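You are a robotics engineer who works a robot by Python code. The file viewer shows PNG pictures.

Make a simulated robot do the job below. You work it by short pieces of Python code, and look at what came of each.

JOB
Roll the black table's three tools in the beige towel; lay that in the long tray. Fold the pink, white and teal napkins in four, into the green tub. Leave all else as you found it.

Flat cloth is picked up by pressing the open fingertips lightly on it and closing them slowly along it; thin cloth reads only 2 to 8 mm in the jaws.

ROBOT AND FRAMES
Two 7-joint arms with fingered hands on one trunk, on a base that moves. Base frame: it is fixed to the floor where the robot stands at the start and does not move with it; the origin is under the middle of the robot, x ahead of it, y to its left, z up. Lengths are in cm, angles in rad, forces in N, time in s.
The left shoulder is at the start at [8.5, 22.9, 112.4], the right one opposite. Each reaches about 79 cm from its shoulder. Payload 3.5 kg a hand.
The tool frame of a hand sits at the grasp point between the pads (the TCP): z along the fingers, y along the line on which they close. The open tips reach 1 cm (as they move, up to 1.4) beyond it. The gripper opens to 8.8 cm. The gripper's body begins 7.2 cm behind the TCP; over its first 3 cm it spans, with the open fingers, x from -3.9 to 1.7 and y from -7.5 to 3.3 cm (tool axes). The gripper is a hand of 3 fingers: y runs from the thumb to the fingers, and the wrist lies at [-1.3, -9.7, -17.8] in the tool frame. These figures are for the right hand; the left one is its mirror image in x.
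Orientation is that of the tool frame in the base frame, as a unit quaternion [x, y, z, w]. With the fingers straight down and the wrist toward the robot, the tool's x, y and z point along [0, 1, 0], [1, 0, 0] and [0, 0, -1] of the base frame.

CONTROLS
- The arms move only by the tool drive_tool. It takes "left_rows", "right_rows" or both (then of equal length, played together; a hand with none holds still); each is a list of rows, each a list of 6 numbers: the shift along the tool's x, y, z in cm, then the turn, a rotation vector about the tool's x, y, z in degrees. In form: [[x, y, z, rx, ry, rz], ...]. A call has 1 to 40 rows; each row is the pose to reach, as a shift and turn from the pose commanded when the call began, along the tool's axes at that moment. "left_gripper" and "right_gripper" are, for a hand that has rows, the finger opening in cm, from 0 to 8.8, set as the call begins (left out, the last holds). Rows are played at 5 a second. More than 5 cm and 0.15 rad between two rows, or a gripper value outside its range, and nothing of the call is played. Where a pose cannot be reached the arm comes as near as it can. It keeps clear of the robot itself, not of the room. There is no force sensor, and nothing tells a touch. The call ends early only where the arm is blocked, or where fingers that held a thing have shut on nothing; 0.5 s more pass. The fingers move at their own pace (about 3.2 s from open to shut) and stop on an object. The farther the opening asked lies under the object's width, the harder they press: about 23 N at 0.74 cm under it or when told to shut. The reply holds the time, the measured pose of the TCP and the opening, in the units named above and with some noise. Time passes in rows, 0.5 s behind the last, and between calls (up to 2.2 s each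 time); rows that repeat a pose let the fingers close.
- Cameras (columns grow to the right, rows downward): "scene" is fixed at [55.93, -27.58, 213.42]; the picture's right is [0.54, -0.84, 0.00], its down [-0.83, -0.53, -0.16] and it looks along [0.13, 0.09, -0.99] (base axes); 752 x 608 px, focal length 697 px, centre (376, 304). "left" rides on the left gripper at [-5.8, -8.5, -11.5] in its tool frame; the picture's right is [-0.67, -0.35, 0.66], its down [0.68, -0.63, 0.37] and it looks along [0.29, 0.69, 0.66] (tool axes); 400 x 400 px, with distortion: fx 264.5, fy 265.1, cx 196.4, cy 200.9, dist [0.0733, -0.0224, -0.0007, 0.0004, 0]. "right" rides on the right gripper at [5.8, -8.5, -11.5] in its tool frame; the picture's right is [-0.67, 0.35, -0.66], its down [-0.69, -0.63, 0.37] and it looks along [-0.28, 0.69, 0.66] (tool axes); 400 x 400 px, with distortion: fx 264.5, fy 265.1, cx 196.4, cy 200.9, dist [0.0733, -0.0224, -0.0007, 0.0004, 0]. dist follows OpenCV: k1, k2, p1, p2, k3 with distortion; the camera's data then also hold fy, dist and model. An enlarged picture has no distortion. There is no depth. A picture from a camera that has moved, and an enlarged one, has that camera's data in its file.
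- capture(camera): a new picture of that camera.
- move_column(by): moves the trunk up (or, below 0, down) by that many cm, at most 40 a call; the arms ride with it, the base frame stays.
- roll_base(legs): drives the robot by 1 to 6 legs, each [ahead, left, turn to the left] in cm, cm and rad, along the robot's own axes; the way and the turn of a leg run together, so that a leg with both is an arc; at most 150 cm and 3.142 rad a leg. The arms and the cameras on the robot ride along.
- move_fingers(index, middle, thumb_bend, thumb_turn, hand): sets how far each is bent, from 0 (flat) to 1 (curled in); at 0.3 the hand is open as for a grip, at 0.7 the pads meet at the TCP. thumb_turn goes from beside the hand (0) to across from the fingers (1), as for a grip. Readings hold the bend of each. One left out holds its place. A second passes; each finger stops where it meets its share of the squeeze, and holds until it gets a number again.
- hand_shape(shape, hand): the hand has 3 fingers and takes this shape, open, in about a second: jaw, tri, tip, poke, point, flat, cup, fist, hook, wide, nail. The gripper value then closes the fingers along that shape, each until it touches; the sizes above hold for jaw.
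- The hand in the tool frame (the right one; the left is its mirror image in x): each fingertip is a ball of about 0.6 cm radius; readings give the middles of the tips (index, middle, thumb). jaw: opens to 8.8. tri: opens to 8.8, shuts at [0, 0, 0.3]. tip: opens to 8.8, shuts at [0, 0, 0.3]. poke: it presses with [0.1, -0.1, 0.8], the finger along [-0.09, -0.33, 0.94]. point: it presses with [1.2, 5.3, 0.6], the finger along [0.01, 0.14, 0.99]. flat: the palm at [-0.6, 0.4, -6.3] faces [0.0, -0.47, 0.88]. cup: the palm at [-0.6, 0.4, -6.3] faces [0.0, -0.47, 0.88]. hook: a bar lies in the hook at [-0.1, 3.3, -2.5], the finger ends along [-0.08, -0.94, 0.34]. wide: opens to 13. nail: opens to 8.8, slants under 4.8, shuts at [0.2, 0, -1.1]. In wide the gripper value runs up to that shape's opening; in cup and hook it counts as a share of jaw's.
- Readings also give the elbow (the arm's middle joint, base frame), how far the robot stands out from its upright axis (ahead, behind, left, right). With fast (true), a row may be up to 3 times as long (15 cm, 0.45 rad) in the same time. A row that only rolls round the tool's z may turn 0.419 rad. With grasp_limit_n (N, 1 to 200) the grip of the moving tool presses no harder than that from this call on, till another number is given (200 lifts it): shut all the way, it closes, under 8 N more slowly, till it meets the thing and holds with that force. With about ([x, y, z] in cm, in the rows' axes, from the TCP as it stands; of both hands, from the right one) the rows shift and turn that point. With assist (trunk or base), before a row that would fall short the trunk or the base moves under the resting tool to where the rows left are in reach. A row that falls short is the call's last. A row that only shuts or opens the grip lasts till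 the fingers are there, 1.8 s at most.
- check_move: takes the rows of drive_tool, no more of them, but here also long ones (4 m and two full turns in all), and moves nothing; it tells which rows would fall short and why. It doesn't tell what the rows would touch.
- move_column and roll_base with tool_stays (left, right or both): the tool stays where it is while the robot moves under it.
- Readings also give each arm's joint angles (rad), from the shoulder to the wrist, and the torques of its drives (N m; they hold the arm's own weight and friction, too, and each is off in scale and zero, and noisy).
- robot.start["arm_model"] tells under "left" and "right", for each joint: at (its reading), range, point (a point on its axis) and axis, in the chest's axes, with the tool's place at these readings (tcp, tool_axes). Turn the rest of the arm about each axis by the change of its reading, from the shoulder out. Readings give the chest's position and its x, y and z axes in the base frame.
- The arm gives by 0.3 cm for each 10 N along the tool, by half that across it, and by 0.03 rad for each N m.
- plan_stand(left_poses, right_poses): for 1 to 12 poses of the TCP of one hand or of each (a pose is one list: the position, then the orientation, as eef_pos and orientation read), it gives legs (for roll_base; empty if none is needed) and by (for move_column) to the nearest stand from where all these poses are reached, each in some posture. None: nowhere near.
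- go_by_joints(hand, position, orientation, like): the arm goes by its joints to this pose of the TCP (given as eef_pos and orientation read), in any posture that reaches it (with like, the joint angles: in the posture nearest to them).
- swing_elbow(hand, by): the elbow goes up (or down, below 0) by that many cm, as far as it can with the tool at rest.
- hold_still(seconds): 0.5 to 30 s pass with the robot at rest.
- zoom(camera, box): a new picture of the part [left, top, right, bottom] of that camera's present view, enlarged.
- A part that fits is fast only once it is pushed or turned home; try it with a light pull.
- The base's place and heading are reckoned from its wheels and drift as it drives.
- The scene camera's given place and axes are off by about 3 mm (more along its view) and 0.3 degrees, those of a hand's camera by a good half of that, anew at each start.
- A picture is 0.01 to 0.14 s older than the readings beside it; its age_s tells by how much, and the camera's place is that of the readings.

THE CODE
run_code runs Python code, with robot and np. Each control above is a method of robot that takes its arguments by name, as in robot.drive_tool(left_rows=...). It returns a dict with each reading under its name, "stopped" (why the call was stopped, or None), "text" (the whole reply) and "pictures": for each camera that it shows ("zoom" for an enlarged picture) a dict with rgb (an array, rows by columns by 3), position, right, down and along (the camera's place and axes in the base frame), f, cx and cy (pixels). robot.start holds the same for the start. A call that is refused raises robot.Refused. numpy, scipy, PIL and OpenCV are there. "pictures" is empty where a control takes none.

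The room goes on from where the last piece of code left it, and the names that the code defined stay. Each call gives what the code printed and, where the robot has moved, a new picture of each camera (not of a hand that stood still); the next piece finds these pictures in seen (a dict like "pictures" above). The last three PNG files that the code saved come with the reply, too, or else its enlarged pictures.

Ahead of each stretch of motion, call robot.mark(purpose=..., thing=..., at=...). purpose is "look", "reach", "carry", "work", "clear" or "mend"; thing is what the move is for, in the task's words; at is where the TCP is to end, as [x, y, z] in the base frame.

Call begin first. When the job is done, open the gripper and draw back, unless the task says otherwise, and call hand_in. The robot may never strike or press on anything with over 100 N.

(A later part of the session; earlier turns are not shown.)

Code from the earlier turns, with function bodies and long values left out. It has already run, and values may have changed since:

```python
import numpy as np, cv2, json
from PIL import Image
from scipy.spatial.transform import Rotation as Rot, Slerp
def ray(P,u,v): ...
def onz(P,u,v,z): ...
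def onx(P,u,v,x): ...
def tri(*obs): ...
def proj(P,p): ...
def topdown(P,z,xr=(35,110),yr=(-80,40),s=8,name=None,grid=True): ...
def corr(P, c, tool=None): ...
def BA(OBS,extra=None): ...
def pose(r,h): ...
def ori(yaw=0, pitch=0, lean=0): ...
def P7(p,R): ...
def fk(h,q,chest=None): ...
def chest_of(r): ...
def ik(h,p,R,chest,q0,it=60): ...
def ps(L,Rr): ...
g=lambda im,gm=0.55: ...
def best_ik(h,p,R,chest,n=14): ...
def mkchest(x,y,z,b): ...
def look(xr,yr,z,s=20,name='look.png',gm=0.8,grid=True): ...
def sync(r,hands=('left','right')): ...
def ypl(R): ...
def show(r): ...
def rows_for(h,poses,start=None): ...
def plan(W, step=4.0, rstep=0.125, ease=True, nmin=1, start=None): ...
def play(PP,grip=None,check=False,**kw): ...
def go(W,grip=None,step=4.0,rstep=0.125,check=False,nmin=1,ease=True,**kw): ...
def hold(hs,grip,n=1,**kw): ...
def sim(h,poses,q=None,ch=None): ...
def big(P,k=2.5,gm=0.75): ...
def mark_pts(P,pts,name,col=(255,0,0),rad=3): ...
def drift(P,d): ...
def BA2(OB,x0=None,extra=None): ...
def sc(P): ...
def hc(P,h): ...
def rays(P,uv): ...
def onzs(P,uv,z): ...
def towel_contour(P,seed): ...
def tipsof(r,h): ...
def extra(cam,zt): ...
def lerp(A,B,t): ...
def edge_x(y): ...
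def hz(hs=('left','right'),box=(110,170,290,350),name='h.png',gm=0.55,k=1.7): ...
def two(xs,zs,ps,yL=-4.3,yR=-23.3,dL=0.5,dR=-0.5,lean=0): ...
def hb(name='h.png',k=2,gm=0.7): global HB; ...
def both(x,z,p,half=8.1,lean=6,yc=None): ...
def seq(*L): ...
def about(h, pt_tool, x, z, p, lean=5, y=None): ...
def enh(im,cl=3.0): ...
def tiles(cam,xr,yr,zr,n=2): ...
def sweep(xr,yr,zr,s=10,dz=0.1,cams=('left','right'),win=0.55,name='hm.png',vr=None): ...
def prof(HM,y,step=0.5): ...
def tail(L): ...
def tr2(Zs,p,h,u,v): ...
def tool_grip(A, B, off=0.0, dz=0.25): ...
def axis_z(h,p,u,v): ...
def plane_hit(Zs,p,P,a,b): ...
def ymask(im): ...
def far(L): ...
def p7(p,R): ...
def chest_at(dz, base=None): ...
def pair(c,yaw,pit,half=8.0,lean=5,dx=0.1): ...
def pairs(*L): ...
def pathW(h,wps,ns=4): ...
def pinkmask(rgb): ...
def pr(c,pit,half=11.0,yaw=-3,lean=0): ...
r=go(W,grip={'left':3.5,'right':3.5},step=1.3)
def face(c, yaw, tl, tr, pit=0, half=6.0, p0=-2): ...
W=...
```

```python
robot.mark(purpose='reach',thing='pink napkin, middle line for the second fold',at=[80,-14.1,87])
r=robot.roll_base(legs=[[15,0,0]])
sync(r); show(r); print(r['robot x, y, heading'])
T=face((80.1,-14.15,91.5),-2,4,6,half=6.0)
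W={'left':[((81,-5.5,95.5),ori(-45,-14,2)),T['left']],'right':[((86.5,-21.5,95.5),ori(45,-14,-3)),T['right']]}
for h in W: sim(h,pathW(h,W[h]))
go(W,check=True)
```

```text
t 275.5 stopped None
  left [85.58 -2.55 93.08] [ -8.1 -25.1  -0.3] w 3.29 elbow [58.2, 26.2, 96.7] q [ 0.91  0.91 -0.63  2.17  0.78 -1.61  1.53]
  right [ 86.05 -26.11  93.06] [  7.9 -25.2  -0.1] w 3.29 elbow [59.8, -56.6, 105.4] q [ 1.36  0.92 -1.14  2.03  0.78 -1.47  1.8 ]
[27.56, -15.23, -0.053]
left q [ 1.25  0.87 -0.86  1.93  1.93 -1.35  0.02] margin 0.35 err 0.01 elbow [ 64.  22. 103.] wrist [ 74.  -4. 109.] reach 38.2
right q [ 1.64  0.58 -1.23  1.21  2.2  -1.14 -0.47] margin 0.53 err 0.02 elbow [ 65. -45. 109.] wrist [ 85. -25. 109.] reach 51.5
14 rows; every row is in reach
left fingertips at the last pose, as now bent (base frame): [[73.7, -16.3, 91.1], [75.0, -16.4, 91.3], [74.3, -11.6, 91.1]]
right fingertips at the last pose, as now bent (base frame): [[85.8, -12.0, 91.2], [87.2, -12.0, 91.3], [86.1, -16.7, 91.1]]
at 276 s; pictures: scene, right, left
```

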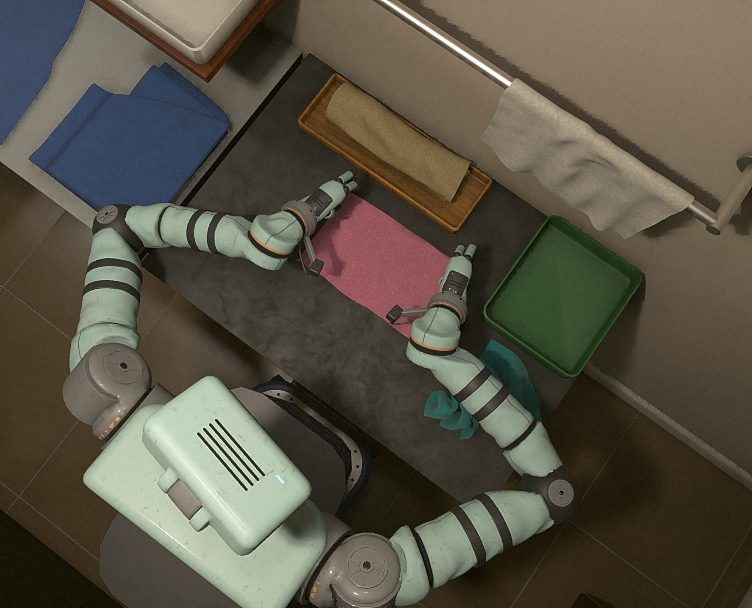

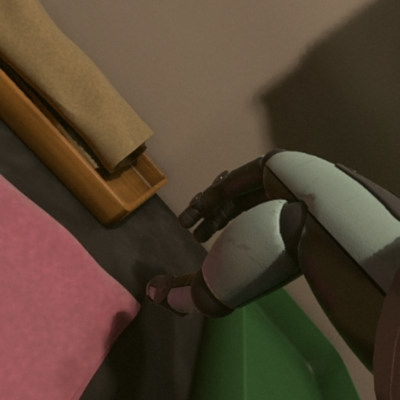

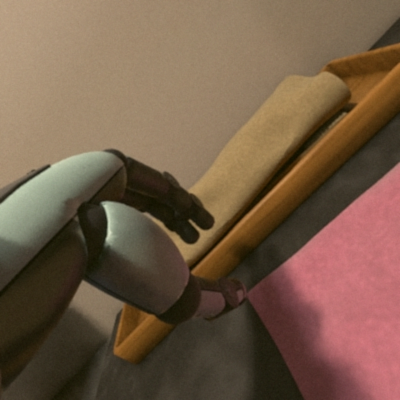

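```python
T=face((79.9,-14.15,90.5),-2,4,6,half=6.1)
W={'left':[((81,-5.5,95.5),ori(-45,-14,2)),T['left']],'right':[((86.5,-21.5,95.5),ori(45,-14,-3)),T['right']]}
r=go(W,grip={'left':4.0,'right':4.0})
show(r)
Zs,im=look((62,94),(-32,6),86,24,'a.png')
for h in ('left','right'):
    t=tipsof(r,h); print(h,np.round(t,2), np.round([onz(Zs,*proj(Zs,p)[0],86)[:2] for p in t],1))
hb()
```

```text
t 279.2 stopped None
  left [ 73.85 -13.9   90.43] [-92.  -2.   4.] w 3.84 elbow [63.3, 22.3, 101.6] q [ 1.21  0.86 -0.83  1.96  1.9  -1.37  0.03]
  right [ 86.03 -14.34  90.49] [88.2 -2.2 -5.8] w 3.86 elbow [65.0, -45.6, 107.8] q [ 1.59  0.57 -1.17  1.23  2.14 -1.18 -0.44]
left [[ 73.26 -16.57  90.07]
 [ 74.68 -16.51  90.27]
 [ 74.1  -11.35  90.12]] [[ 73.8 -16.2]
 [ 75.3 -16.1]
 [ 74.7 -10.8]]
right [[ 85.63 -11.73  90.28]
 [ 87.05 -11.68  90.31]
 [ 85.96 -16.94  90.16]] [[ 86.7 -11.2]
 [ 88.1 -11.1]
 [ 87.  -16.6]]
at 279 s; pictures: scene, right, left, a.png, h.png
```

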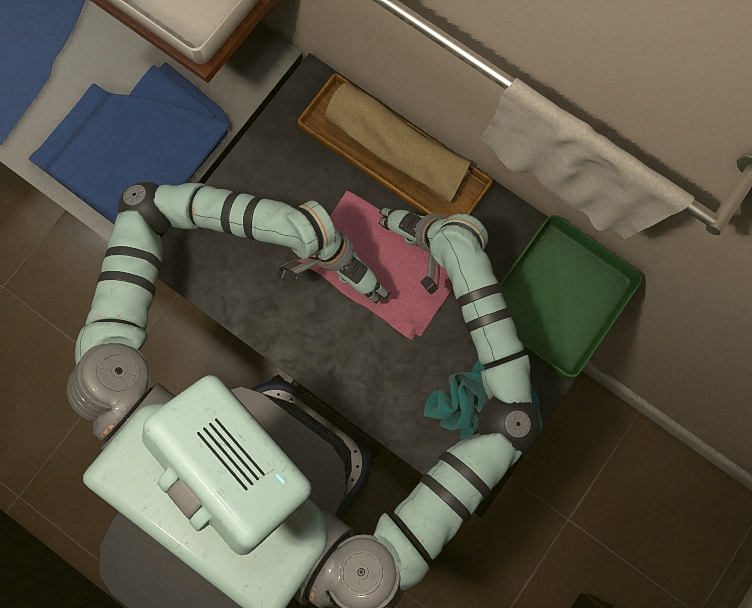

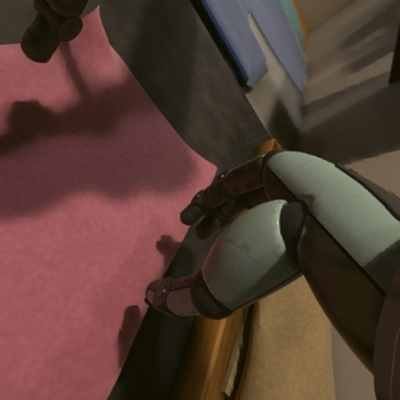

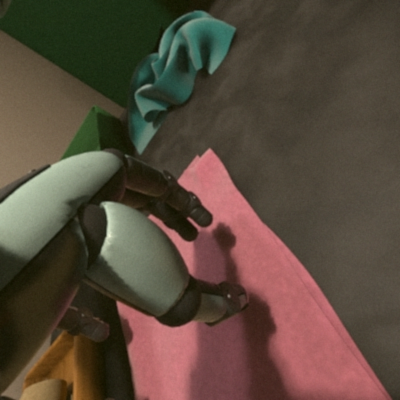

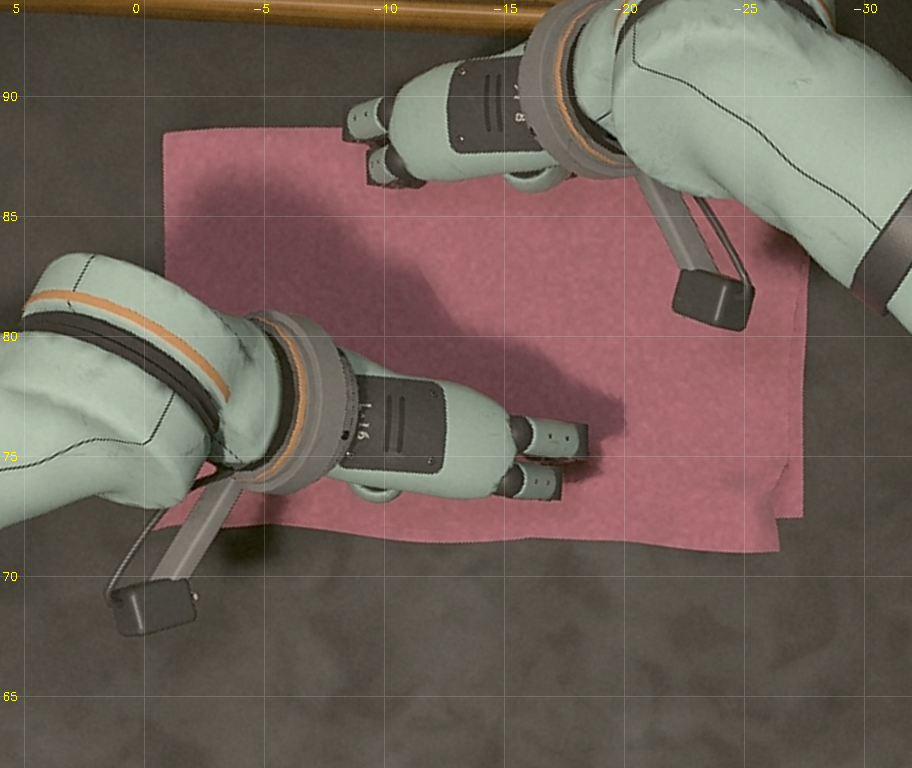

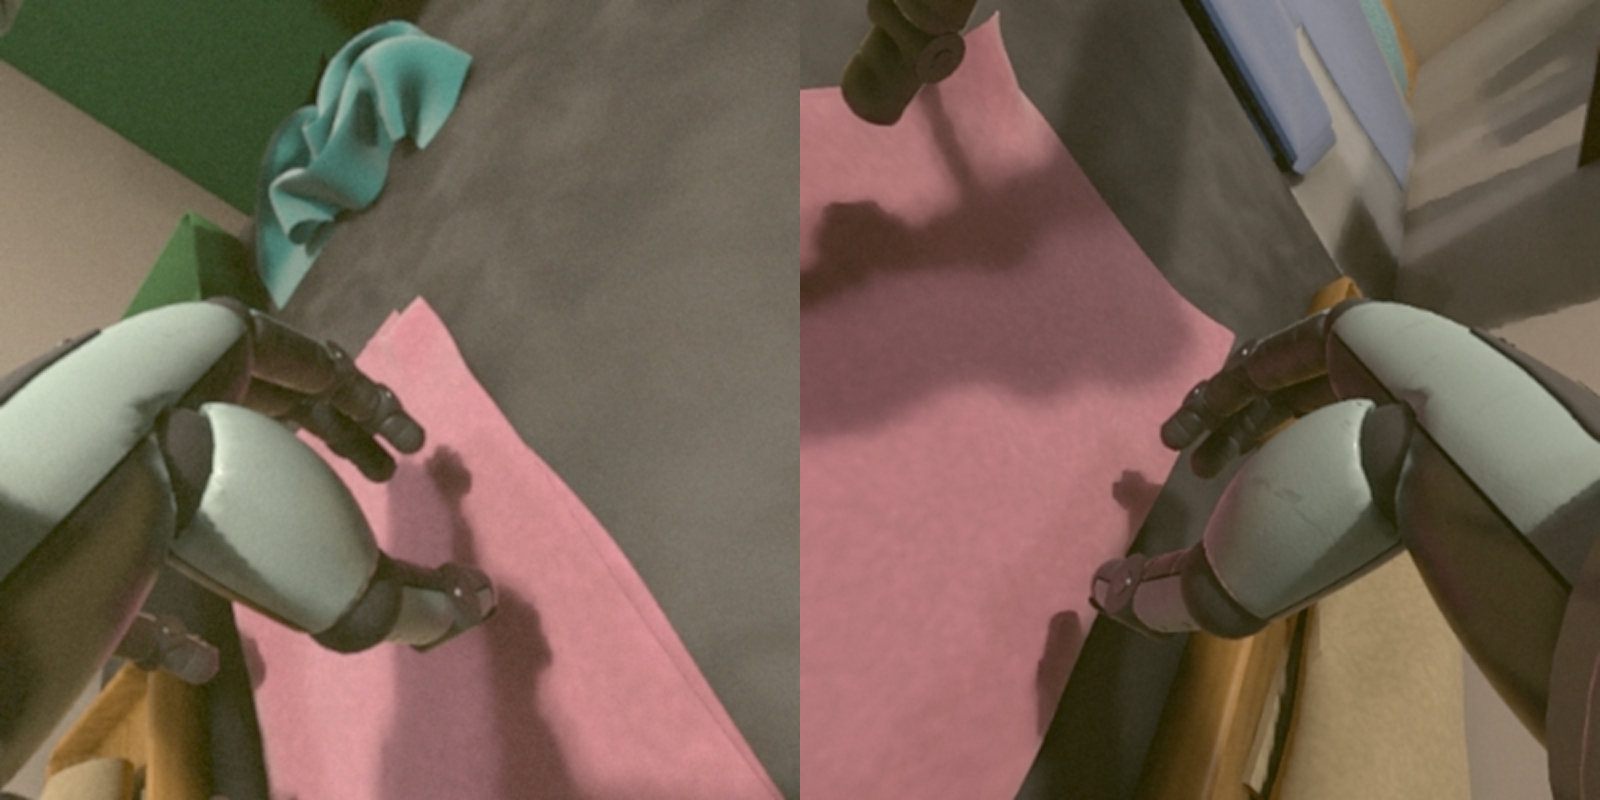

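```python
print(onz(HB['left'],420,296,86.1),onz(HB['left'],396,310,85.95),onz(HB['right'],197,10,86.3),onz(HB['right'],433,335,86.5))
GL=((73.8,-13.85),ori(-92,-2,3)); GR=((86.0,-14.35),ori(88,-1,-4))
W={'left':[((*GL[0],88.3),GL[1]),((*GL[0],86.7),GL[1])],'right':[((*GR[0],88.3),GR[1]),((*GR[0],86.7),GR[1])]}
r=go(W,step=0.9)
show(r); print(tipsof(r,'left'),tipsof(r,'right'))
hb()
```

```text
[ 70.946 -26.213  86.1  ] [ 72.355 -27.316  85.95 ] [70.937  1.258 86.3  ] [88.291  0.046 86.5  ]
t 280.9 stopped None
  left [ 73.84 -13.87  87.1 ] [-92.   -1.7   3.2] w 3.96 elbow [62.6, 22.09, 99.7] q [ 1.14  0.83 -0.85  1.92  1.84 -1.34 -0.02]
  right [ 85.99 -14.27  87.03] [88.2 -0.9 -4.3] w 3.98 elbow [65.0, -44.5, 105.9] q [ 1.55  0.52 -1.18  1.16  2.13 -1.18 -0.48]
[[ 73.241 -16.543  86.729]
 [ 74.666 -16.477  86.916]
 [ 74.009 -11.269  86.888]] [[ 85.583 -11.662  86.772]
 [ 86.999 -11.616  86.77 ]
 [ 86.012 -16.937  86.656]]
at 281 s; pictures: scene, right, left, h.png
```

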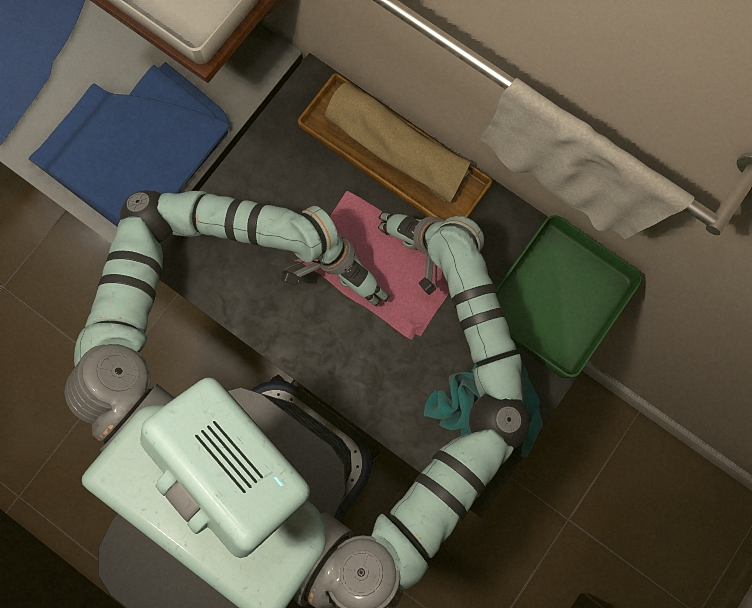

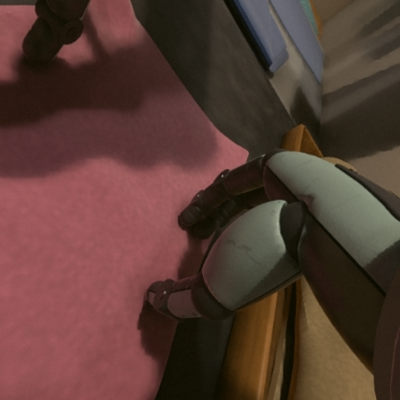

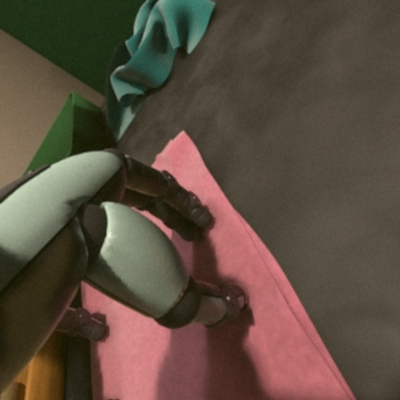

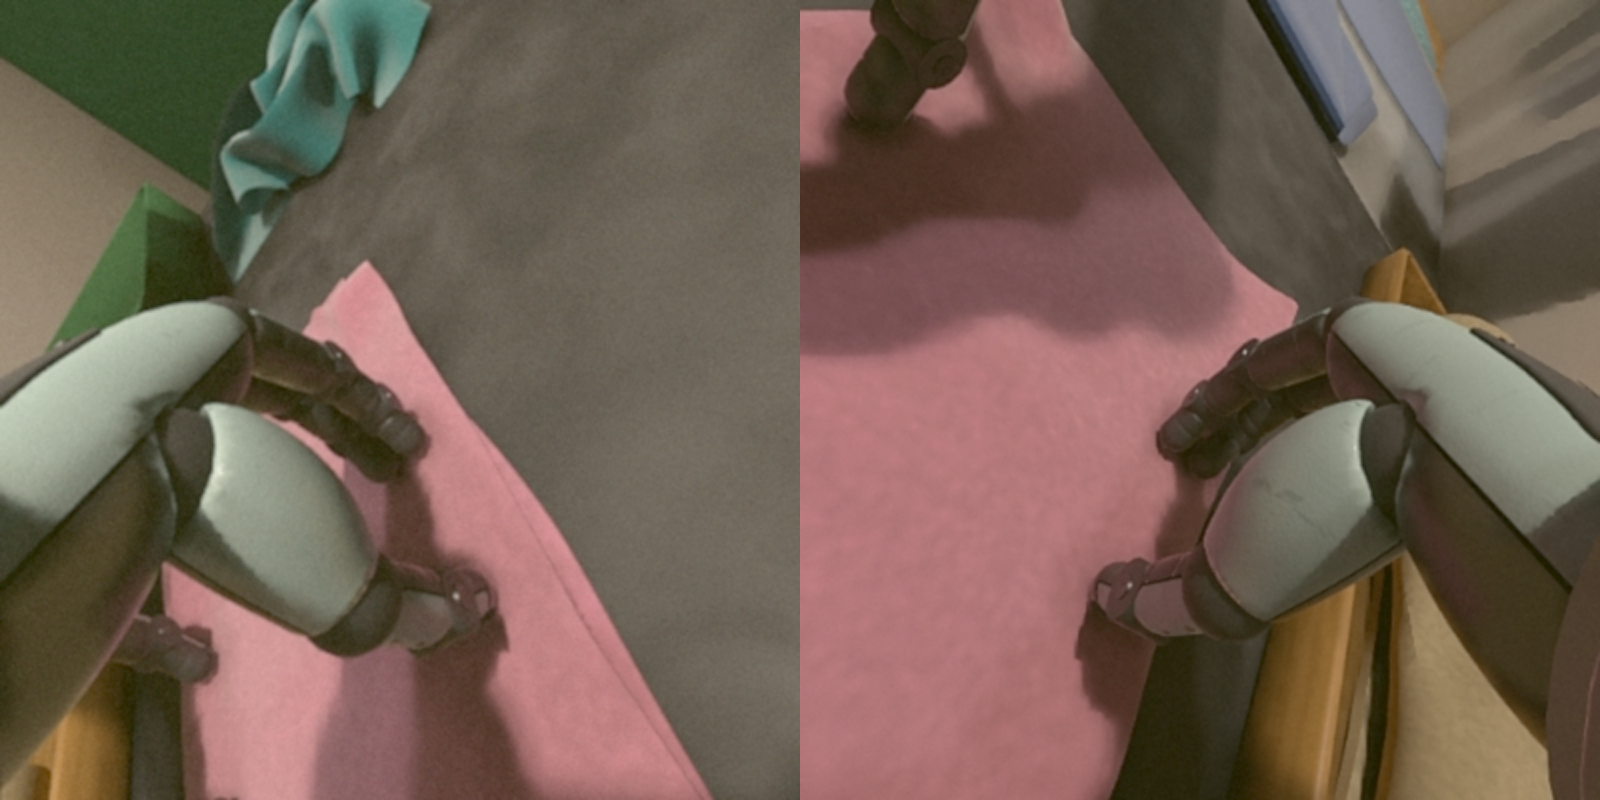

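```python
robot.mark(purpose='work',thing='pink napkin: pinch the middle line, second fold',at=[80,-14.1,87])
W={'left':[((73.8,-13.85,86.7),ori(-92,-3.6,1))],'right':[((86.0,-14.35,86.7),ori(88,-0.6,-4))]}
r=go(W,grip={'left':0,'right':0},nmin=9,grasp_limit_n=12)
show(r); print(tipsof(r,'left'),tipsof(r,'right'))
Zs,im=look((62,94),(-32,6),86,24,'a.png')
hb()
```

```text
t 283.2 stopped None
  left [ 73.84 -13.83  87.12] [-91.8  -3.2   1.3] w 0.09 elbow [62.5, 22.2, 99.4] q [ 1.13  0.83 -0.84  1.9   1.88 -1.33 -0.05]
  right [ 85.92 -14.28  87.1 ] [88.2 -0.6 -4. ] w 0.0 elbow [65.0, -44.4, 106.0] q [ 1.55  0.52 -1.18  1.15  2.13 -1.19 -0.48]
[[ 73.573 -13.596  86.861]
 [ 74.814 -13.86   86.942]
 [ 74.114 -12.529  86.882]] [[ 85.32  -14.047  86.749]
 [ 86.834 -14.155  86.714]
 [ 85.972 -15.409  86.833]]
at 283 s; pictures: scene, right, left, a.png, h.png
```

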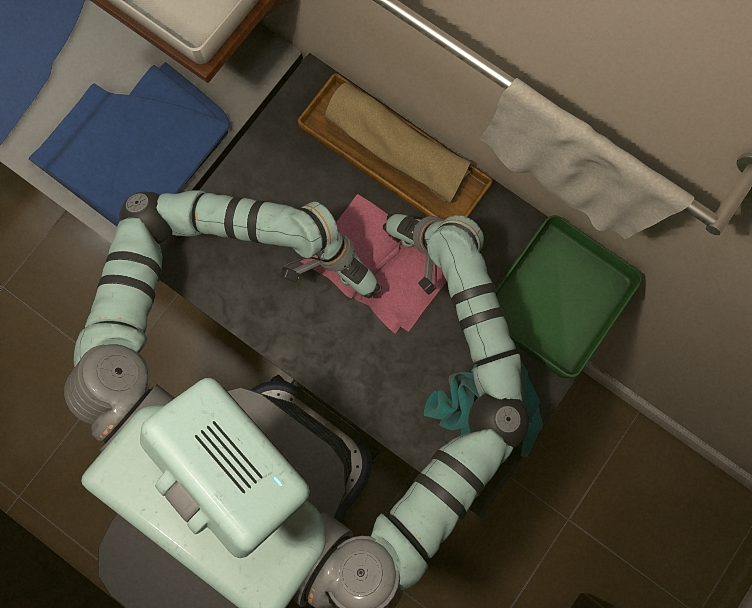

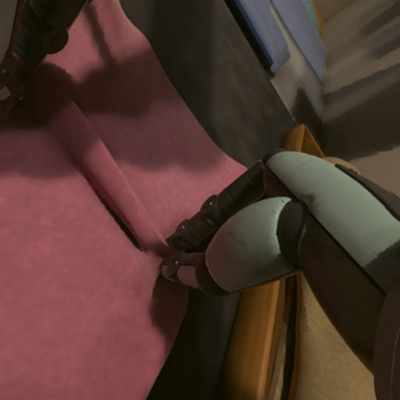

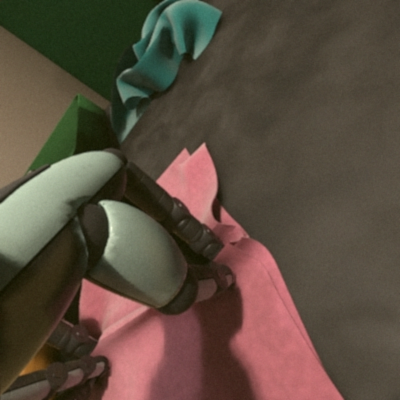

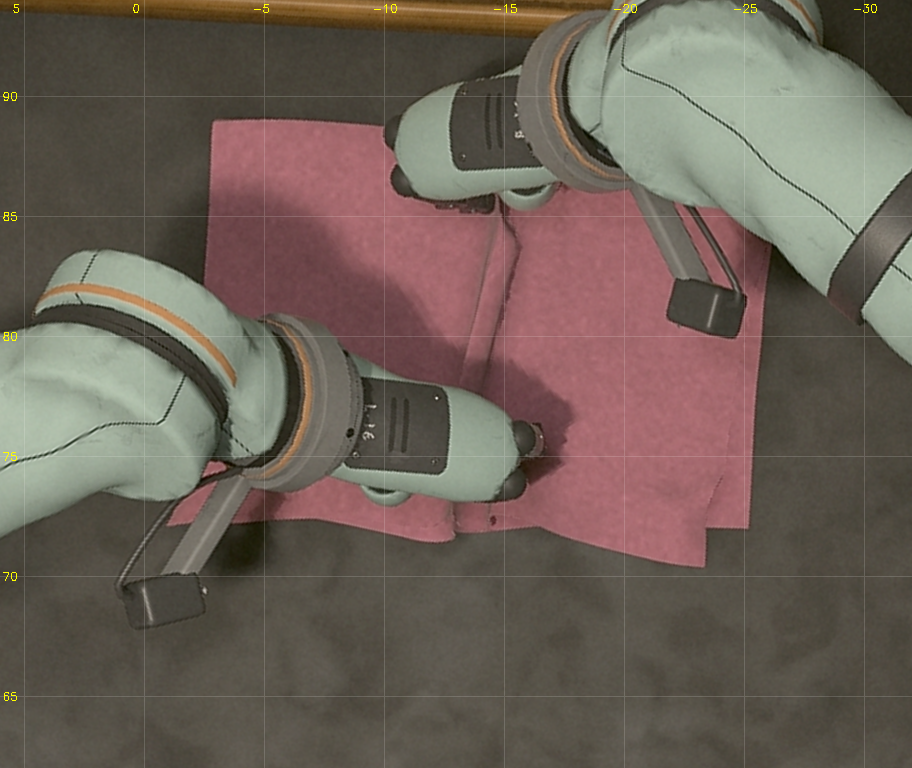

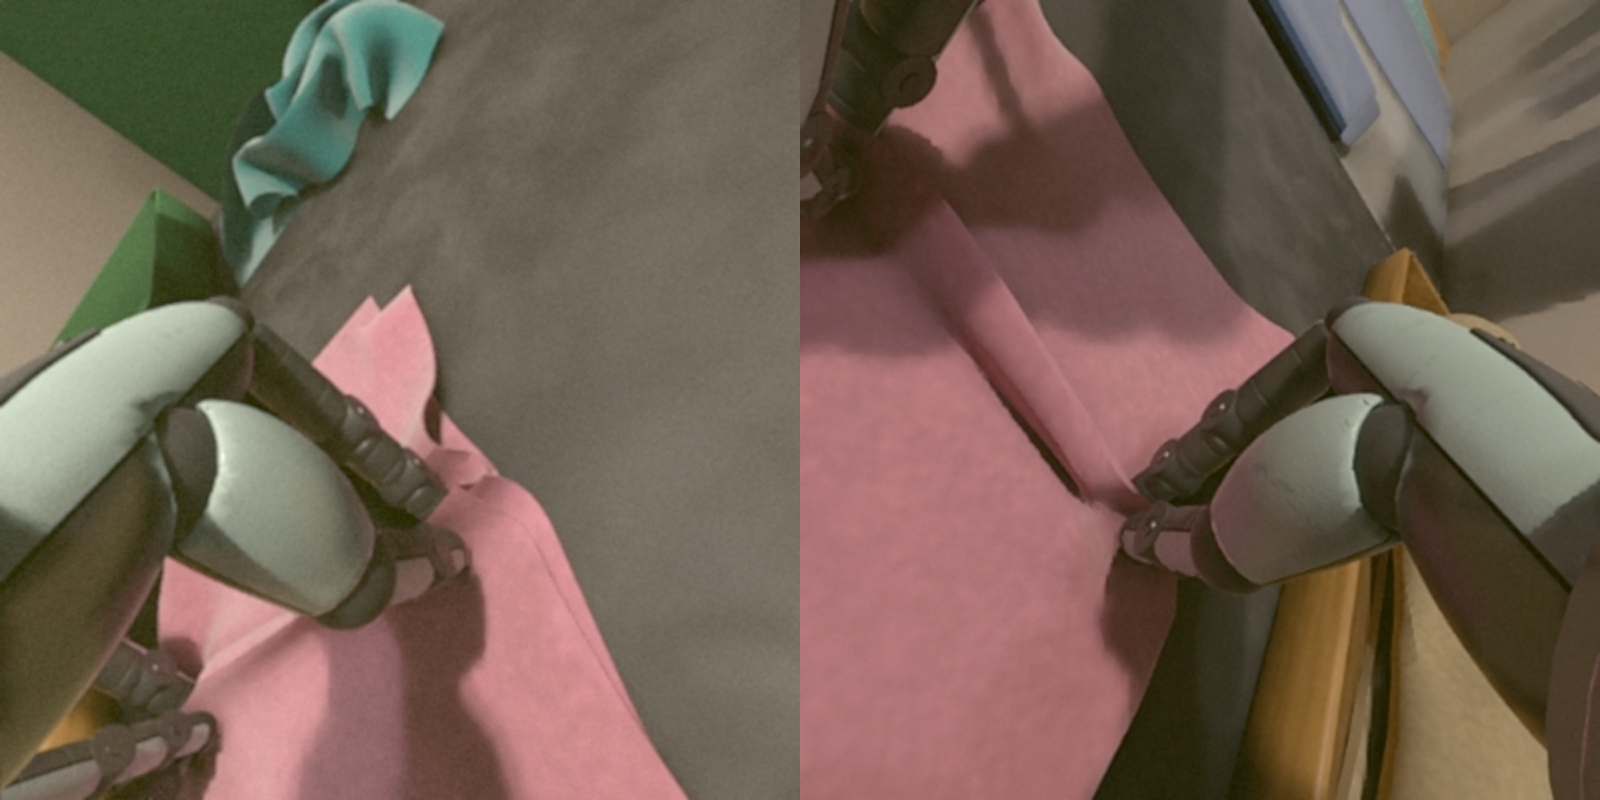

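```python
hz(box=(150,200,280,320))
zl=robot.zoom(camera='left',box=[50,300,150,400])['pictures']['zoom']; zr=robot.zoom(camera='right',box=[0,20,110,130])['pictures']['zoom']
Image.fromarray(np.hstack([cv2.resize(g(zl['rgb'],0.55),(680,680)),cv2.resize(g(zr['rgb'],0.45),(680,680))])).save('z2.png')
```

```text
at 283 s; pictures: h.png, z2.png
```

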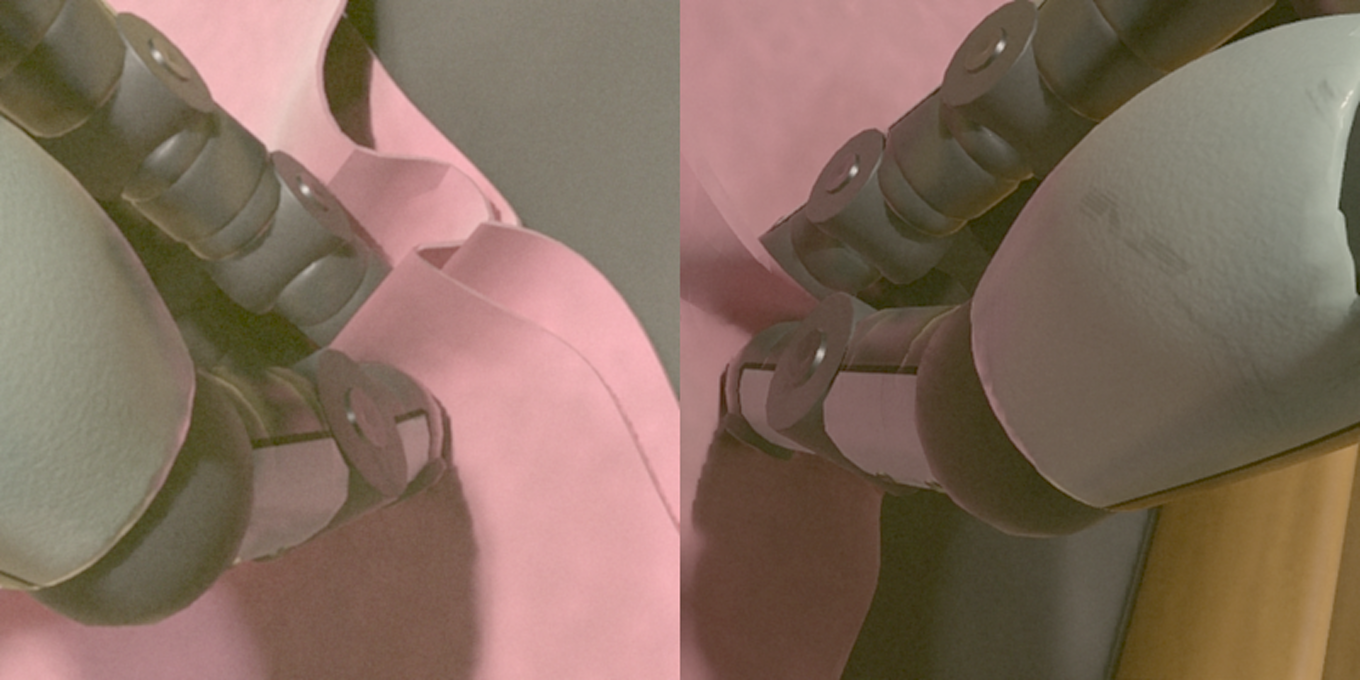

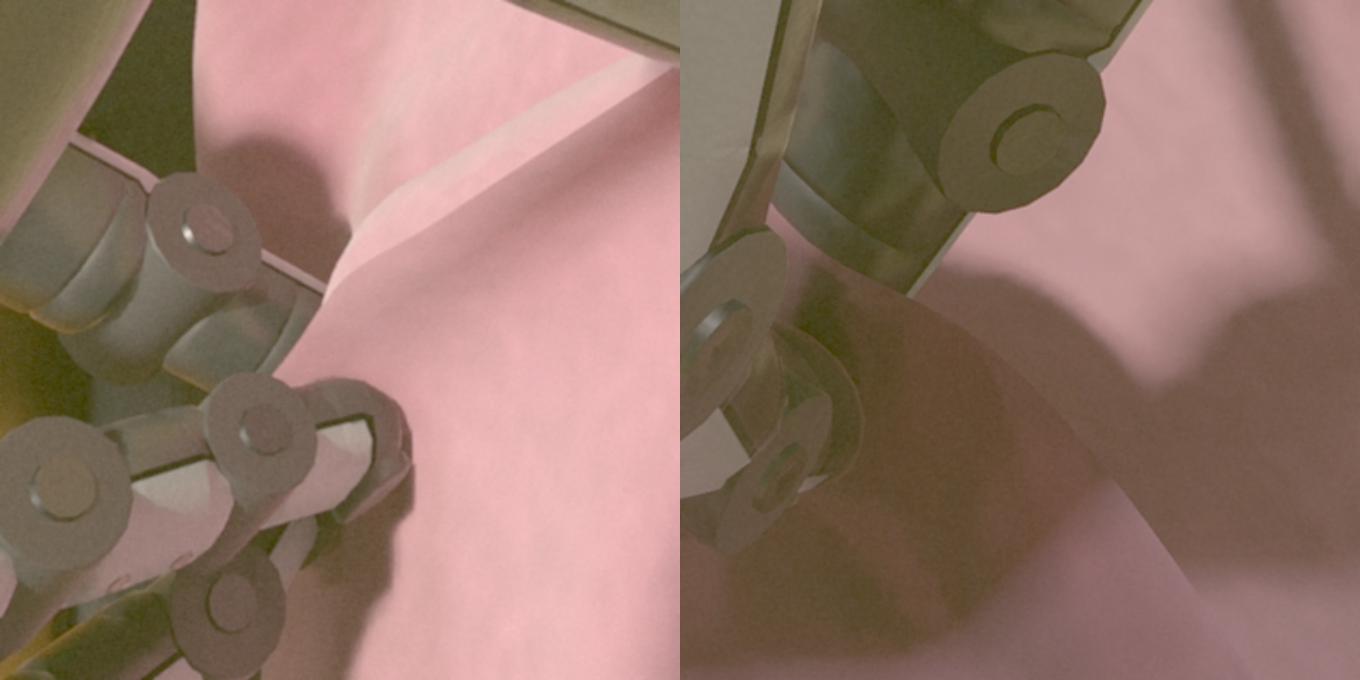

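```python
W={'left':[((73.8,-13.85,89),ori(-92,-3,1)),((73.85,-14.0,94),ori(-92,-2,3))],'right':[((86.0,-14.35,89),ori(88,-1,-4)),((86.05,-14.4,94),ori(88,-2,-7))]}
r=go(W,step=1.0)
show(r); print(tipsof(r,'left'),tipsof(r,'right'))
Zs,im=look((62,94),(-32,6),86,24,'a.png')
hb()
```

```text
t 285.5 stopped None
  left [ 73.97 -14.02  93.97] [-92.  -2.   3.] w 0.0 elbow [64.1, 22.1, 104.2] q [ 1.3   0.88 -0.83  1.94  2.   -1.4   0.07]
  right [ 86.13 -14.37  94.02] [88.2 -1.9 -7. ] w 0.0 elbow [65.1, -45.8, 109.9] q [ 1.65  0.6  -1.16  1.25  2.17 -1.21 -0.4 ]
[[ 73.465 -13.91   93.74 ]
 [ 74.692 -14.019  93.586]
 [ 74.102 -12.699  93.808]] [[ 85.672 -14.412  93.63 ]
 [ 87.    -14.267  93.697]
 [ 86.195 -15.494  93.732]]
at 286 s; pictures: scene, right, left, a.png, h.png
```

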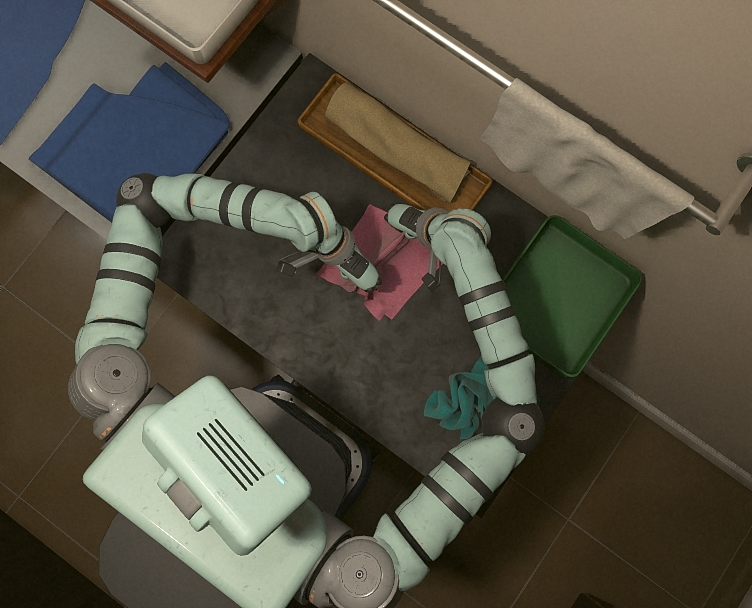

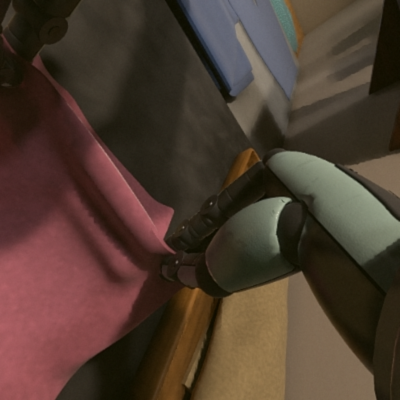

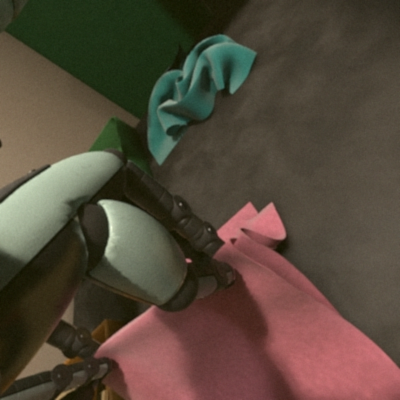

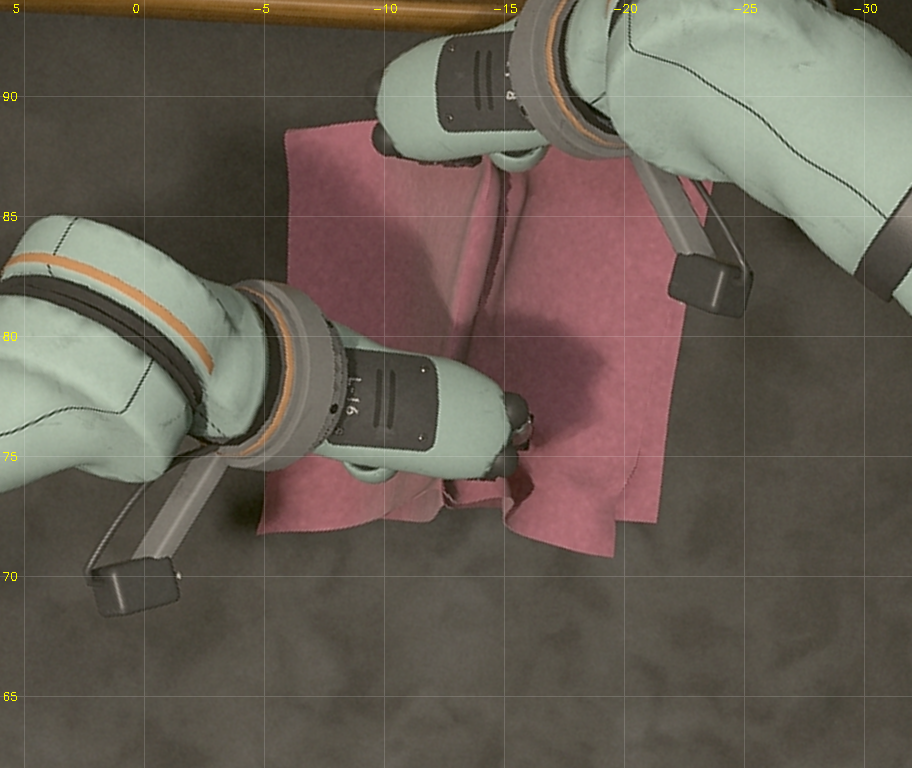

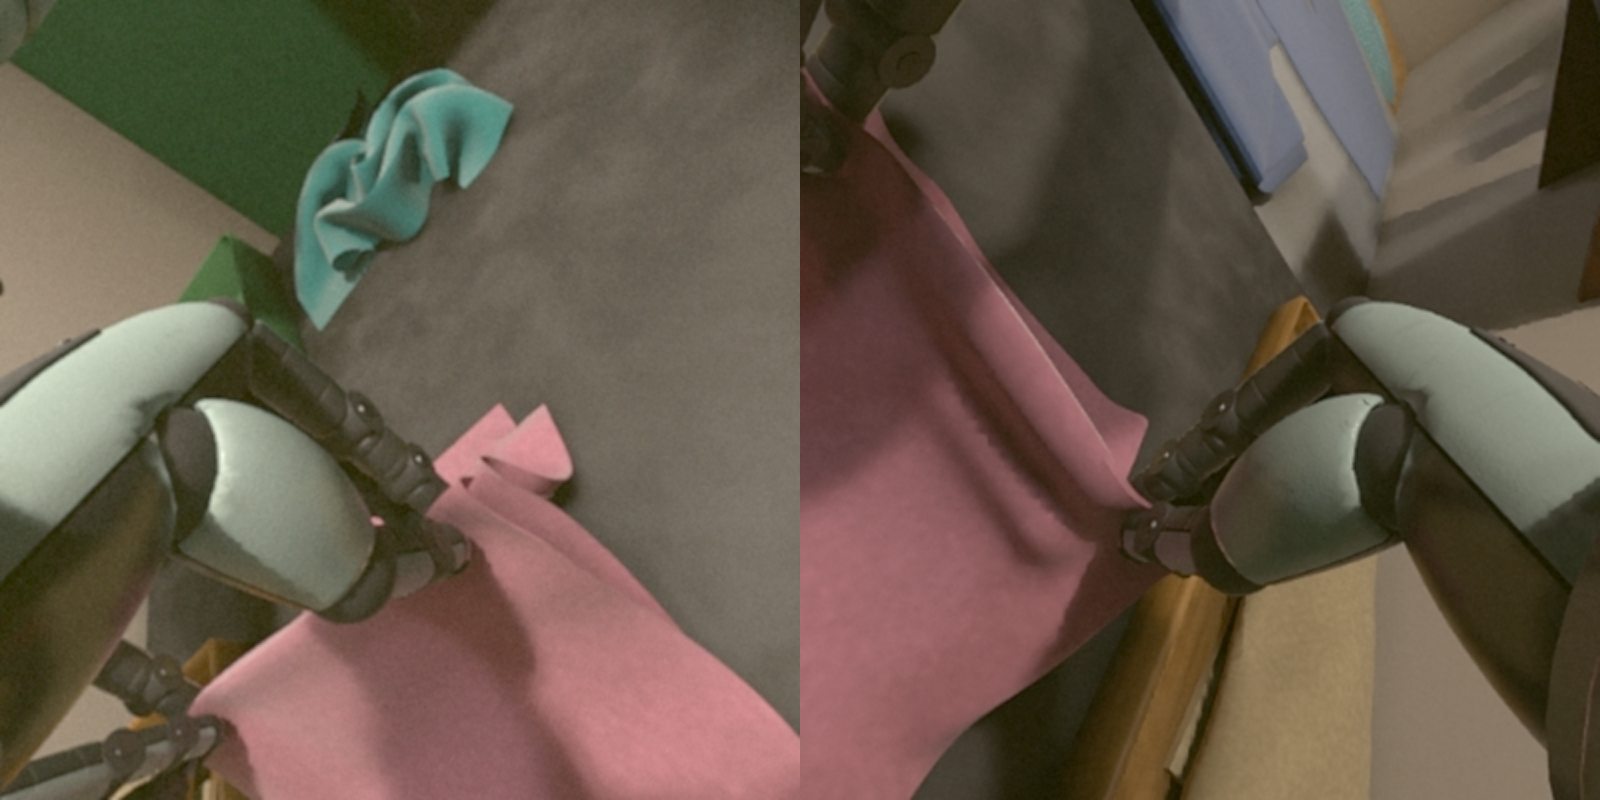

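```python
robot.mark(purpose='carry',thing='pink napkin, folded in four, to the green tub',at=[91,-49.5,88.5])
def face2(c,yaw,tl,tr,pit=0,half=6.1,oL=0.7,oR=0.55):
    F=face(c,yaw,tl,tr,pit,half)
    return {'left':(F['left'][0]+F['left'][1].apply([0,oL,0]),F['left'][1]),'right':(F['right'][0]+F['right'][1].apply([0,oR,0]),F['right'][1])}
W=pairs(face2((80.2,-14.2,98),-3,6,11),face2((81.5,-15,101.5),-3,9,15))
r=go(W,step=1.5)
show(r); print(tipsof(r,'left'),tipsof(r,'right'))
Zs,im=look((62,98),(-32,6),95,24,'a.png')
hb()
```

```text
t 287.4 stopped None
  left [ 75.48 -15.42 101.48] [-92.9  -1.8   8.7] w 0.0 elbow [65.6, 20.3, 108.6] q [ 1.47  0.87 -0.78  1.89  2.08 -1.49  0.12]
  right [ 87.64 -14.75 101.51] [ 87.1  -2.1 -14.7] w 0.0 elbow [64.8, -46.3, 113.8] q [ 1.76  0.65 -1.12  1.29  2.13 -1.23 -0.34]
[[ 75.001 -15.305 101.201]
 [ 76.236 -15.428 101.169]
 [ 75.644 -14.101 101.331]] [[ 87.238 -14.784 101.062]
 [ 88.547 -14.667 101.306]
 [ 87.718 -15.876 101.235]]
at 288 s; pictures: scene, right, left, a.png, h.png
```

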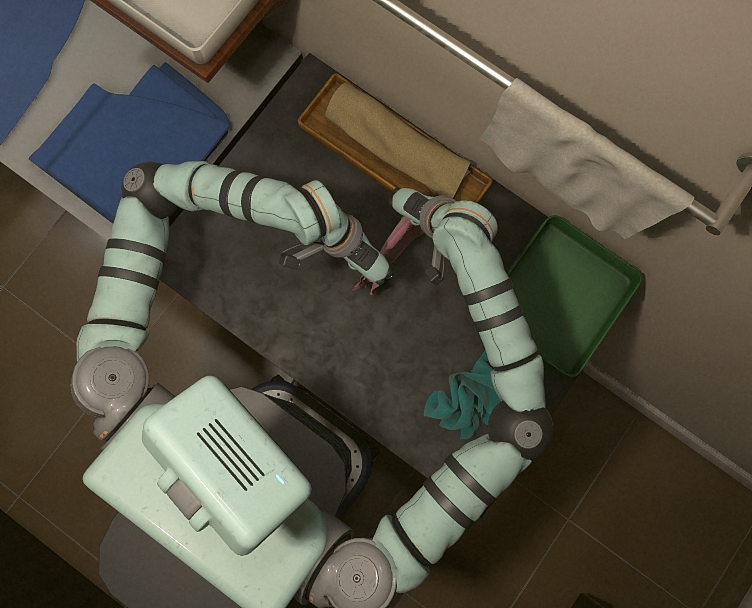

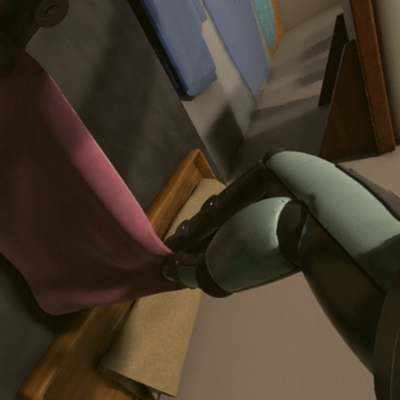

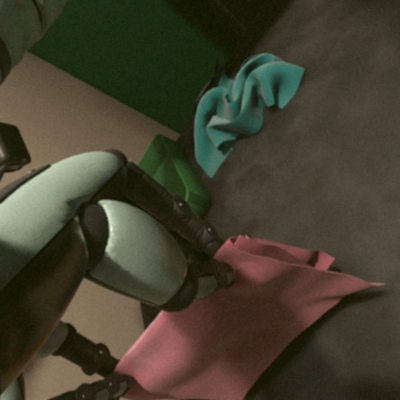

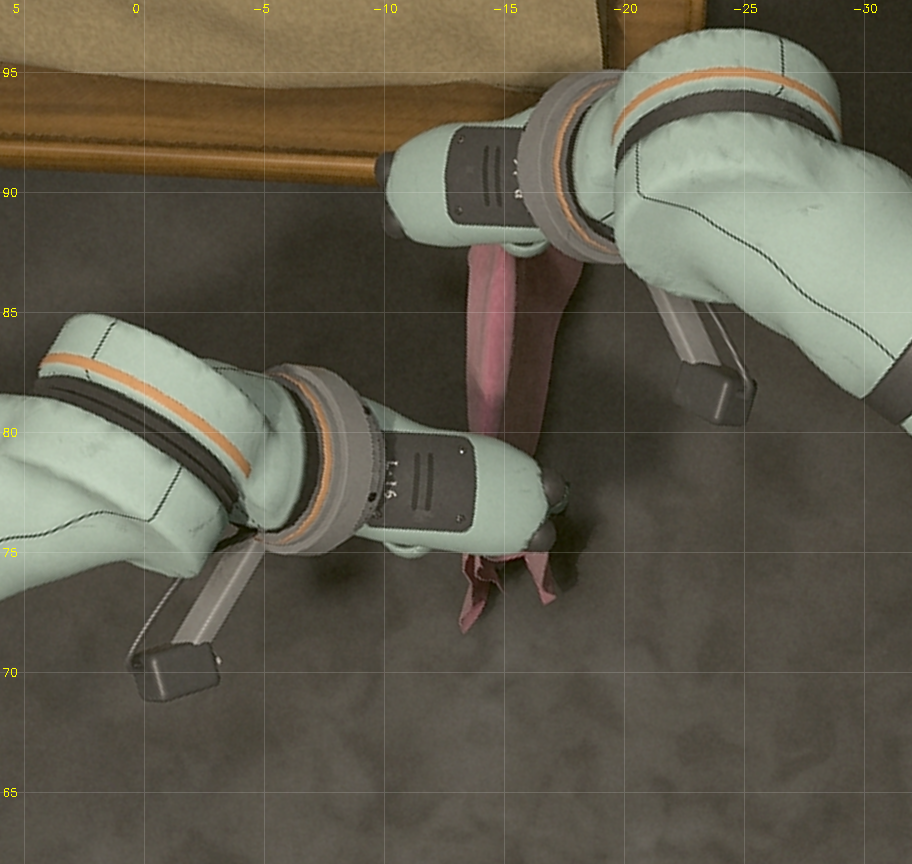

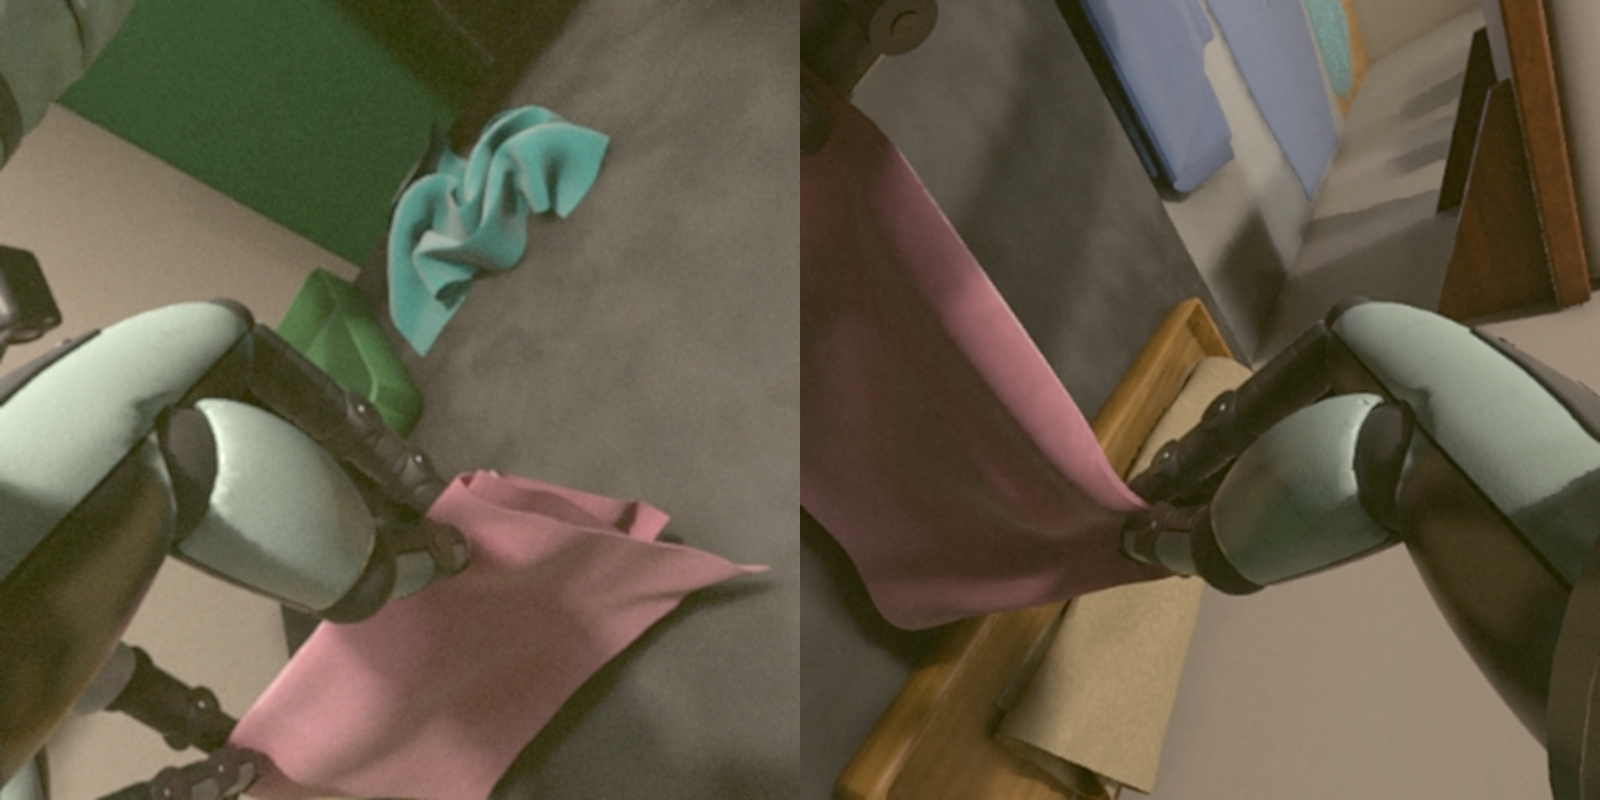

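```python
r=robot.roll_base(legs=[[0,-13,0]])
sync(r); show(r); print(r['robot x, y, heading'])
def tubpath(xc=91.3,zf=88.3,yend=-49.6):
    return pairs(face2((xc-3.5,-29.5,101.2),-3,13,22),face2((xc+0.3,-33,100.3),-3,17,27),face2((xc+0.3,-39,98.3),-3,18,28),face2((xc,-44.5,94.8),-3,19,28,1),face2((xc-0.1,-47.8,91.7),-3,20,28,3),face2((xc-0.2,yend,zf),-3,20,28,4))
W=tubpath()
for k in (2,4,6):
    for h in W: sim(h,pathW(h,W[h][:k]))
go(W,step=1.5,check=True)
```

```text
t 290.1 stopped None
  left [ 74.81 -28.3  101.46] [-92.8  -1.8   9.1] w 0.0 elbow [64.8, 7.5, 108.6] q [ 1.47  0.87 -0.78  1.89  2.07 -1.49  0.12]
  right [ 87.   -27.65 101.52] [ 87.4  -2.  -15. ] w 0.0 elbow [64.3, -59.1, 113.9] q [ 1.76  0.65 -1.13  1.29  2.13 -1.23 -0.34]
[27.15, -28.14, -0.053]
left q [ 1.53  0.6  -0.8   1.42  1.89 -1.45 -0.2 ] margin 0.70 err 0.00 elbow [ 67.  -0. 107.] wrist [ 82. -23. 117.] reach 48.3
right q [ 1.72  0.52 -1.03  0.82  2.08 -1.19 -0.83] margin 0.74 err 0.01 elbow [ 65. -56. 112.] wrist [ 90. -43. 116.] reach 56.2
left q [ 1.59  0.28 -0.9   1.14  1.65 -1.29 -0.24] margin 0.68 err 0.00 elbow [ 67. -10. 106.] wrist [ 81. -35. 112.] reach 52.5
right q [ 1.5   0.74 -0.95  0.97  2.13 -1.17 -1.03] margin 0.73 err 0.03 elbow [ 63. -64. 108.] wrist [ 90. -54. 111.] reach 54.6
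left q [ 1.59  0.06 -0.96  0.85  1.53 -1.15 -0.37] margin 0.46 err 0.03 elbow [ 65. -17. 104.] wrist [ 81. -41. 106.] reach 55.9
right q [ 1.34  0.76 -0.86  0.89  2.21 -1.15 -1.26] margin 0.66 err 0.03 elbow [ 61. -66. 104.] wrist [ 89. -60. 104.] reach 55.4
25 rows; every row is in reach
left fingertips at the last pose, as now bent (base frame): [[84.5, -49.7, 87.9], [85.7, -49.8, 88.1], [85.2, -48.5, 88.2]]
right fingertips at the last pose, as now bent (base frame): [[97.0, -49.1, 87.8], [98.1, -49.1, 88.4], [97.4, -50.3, 88.0]]
at 290 s; pictures: scene, right, left
```

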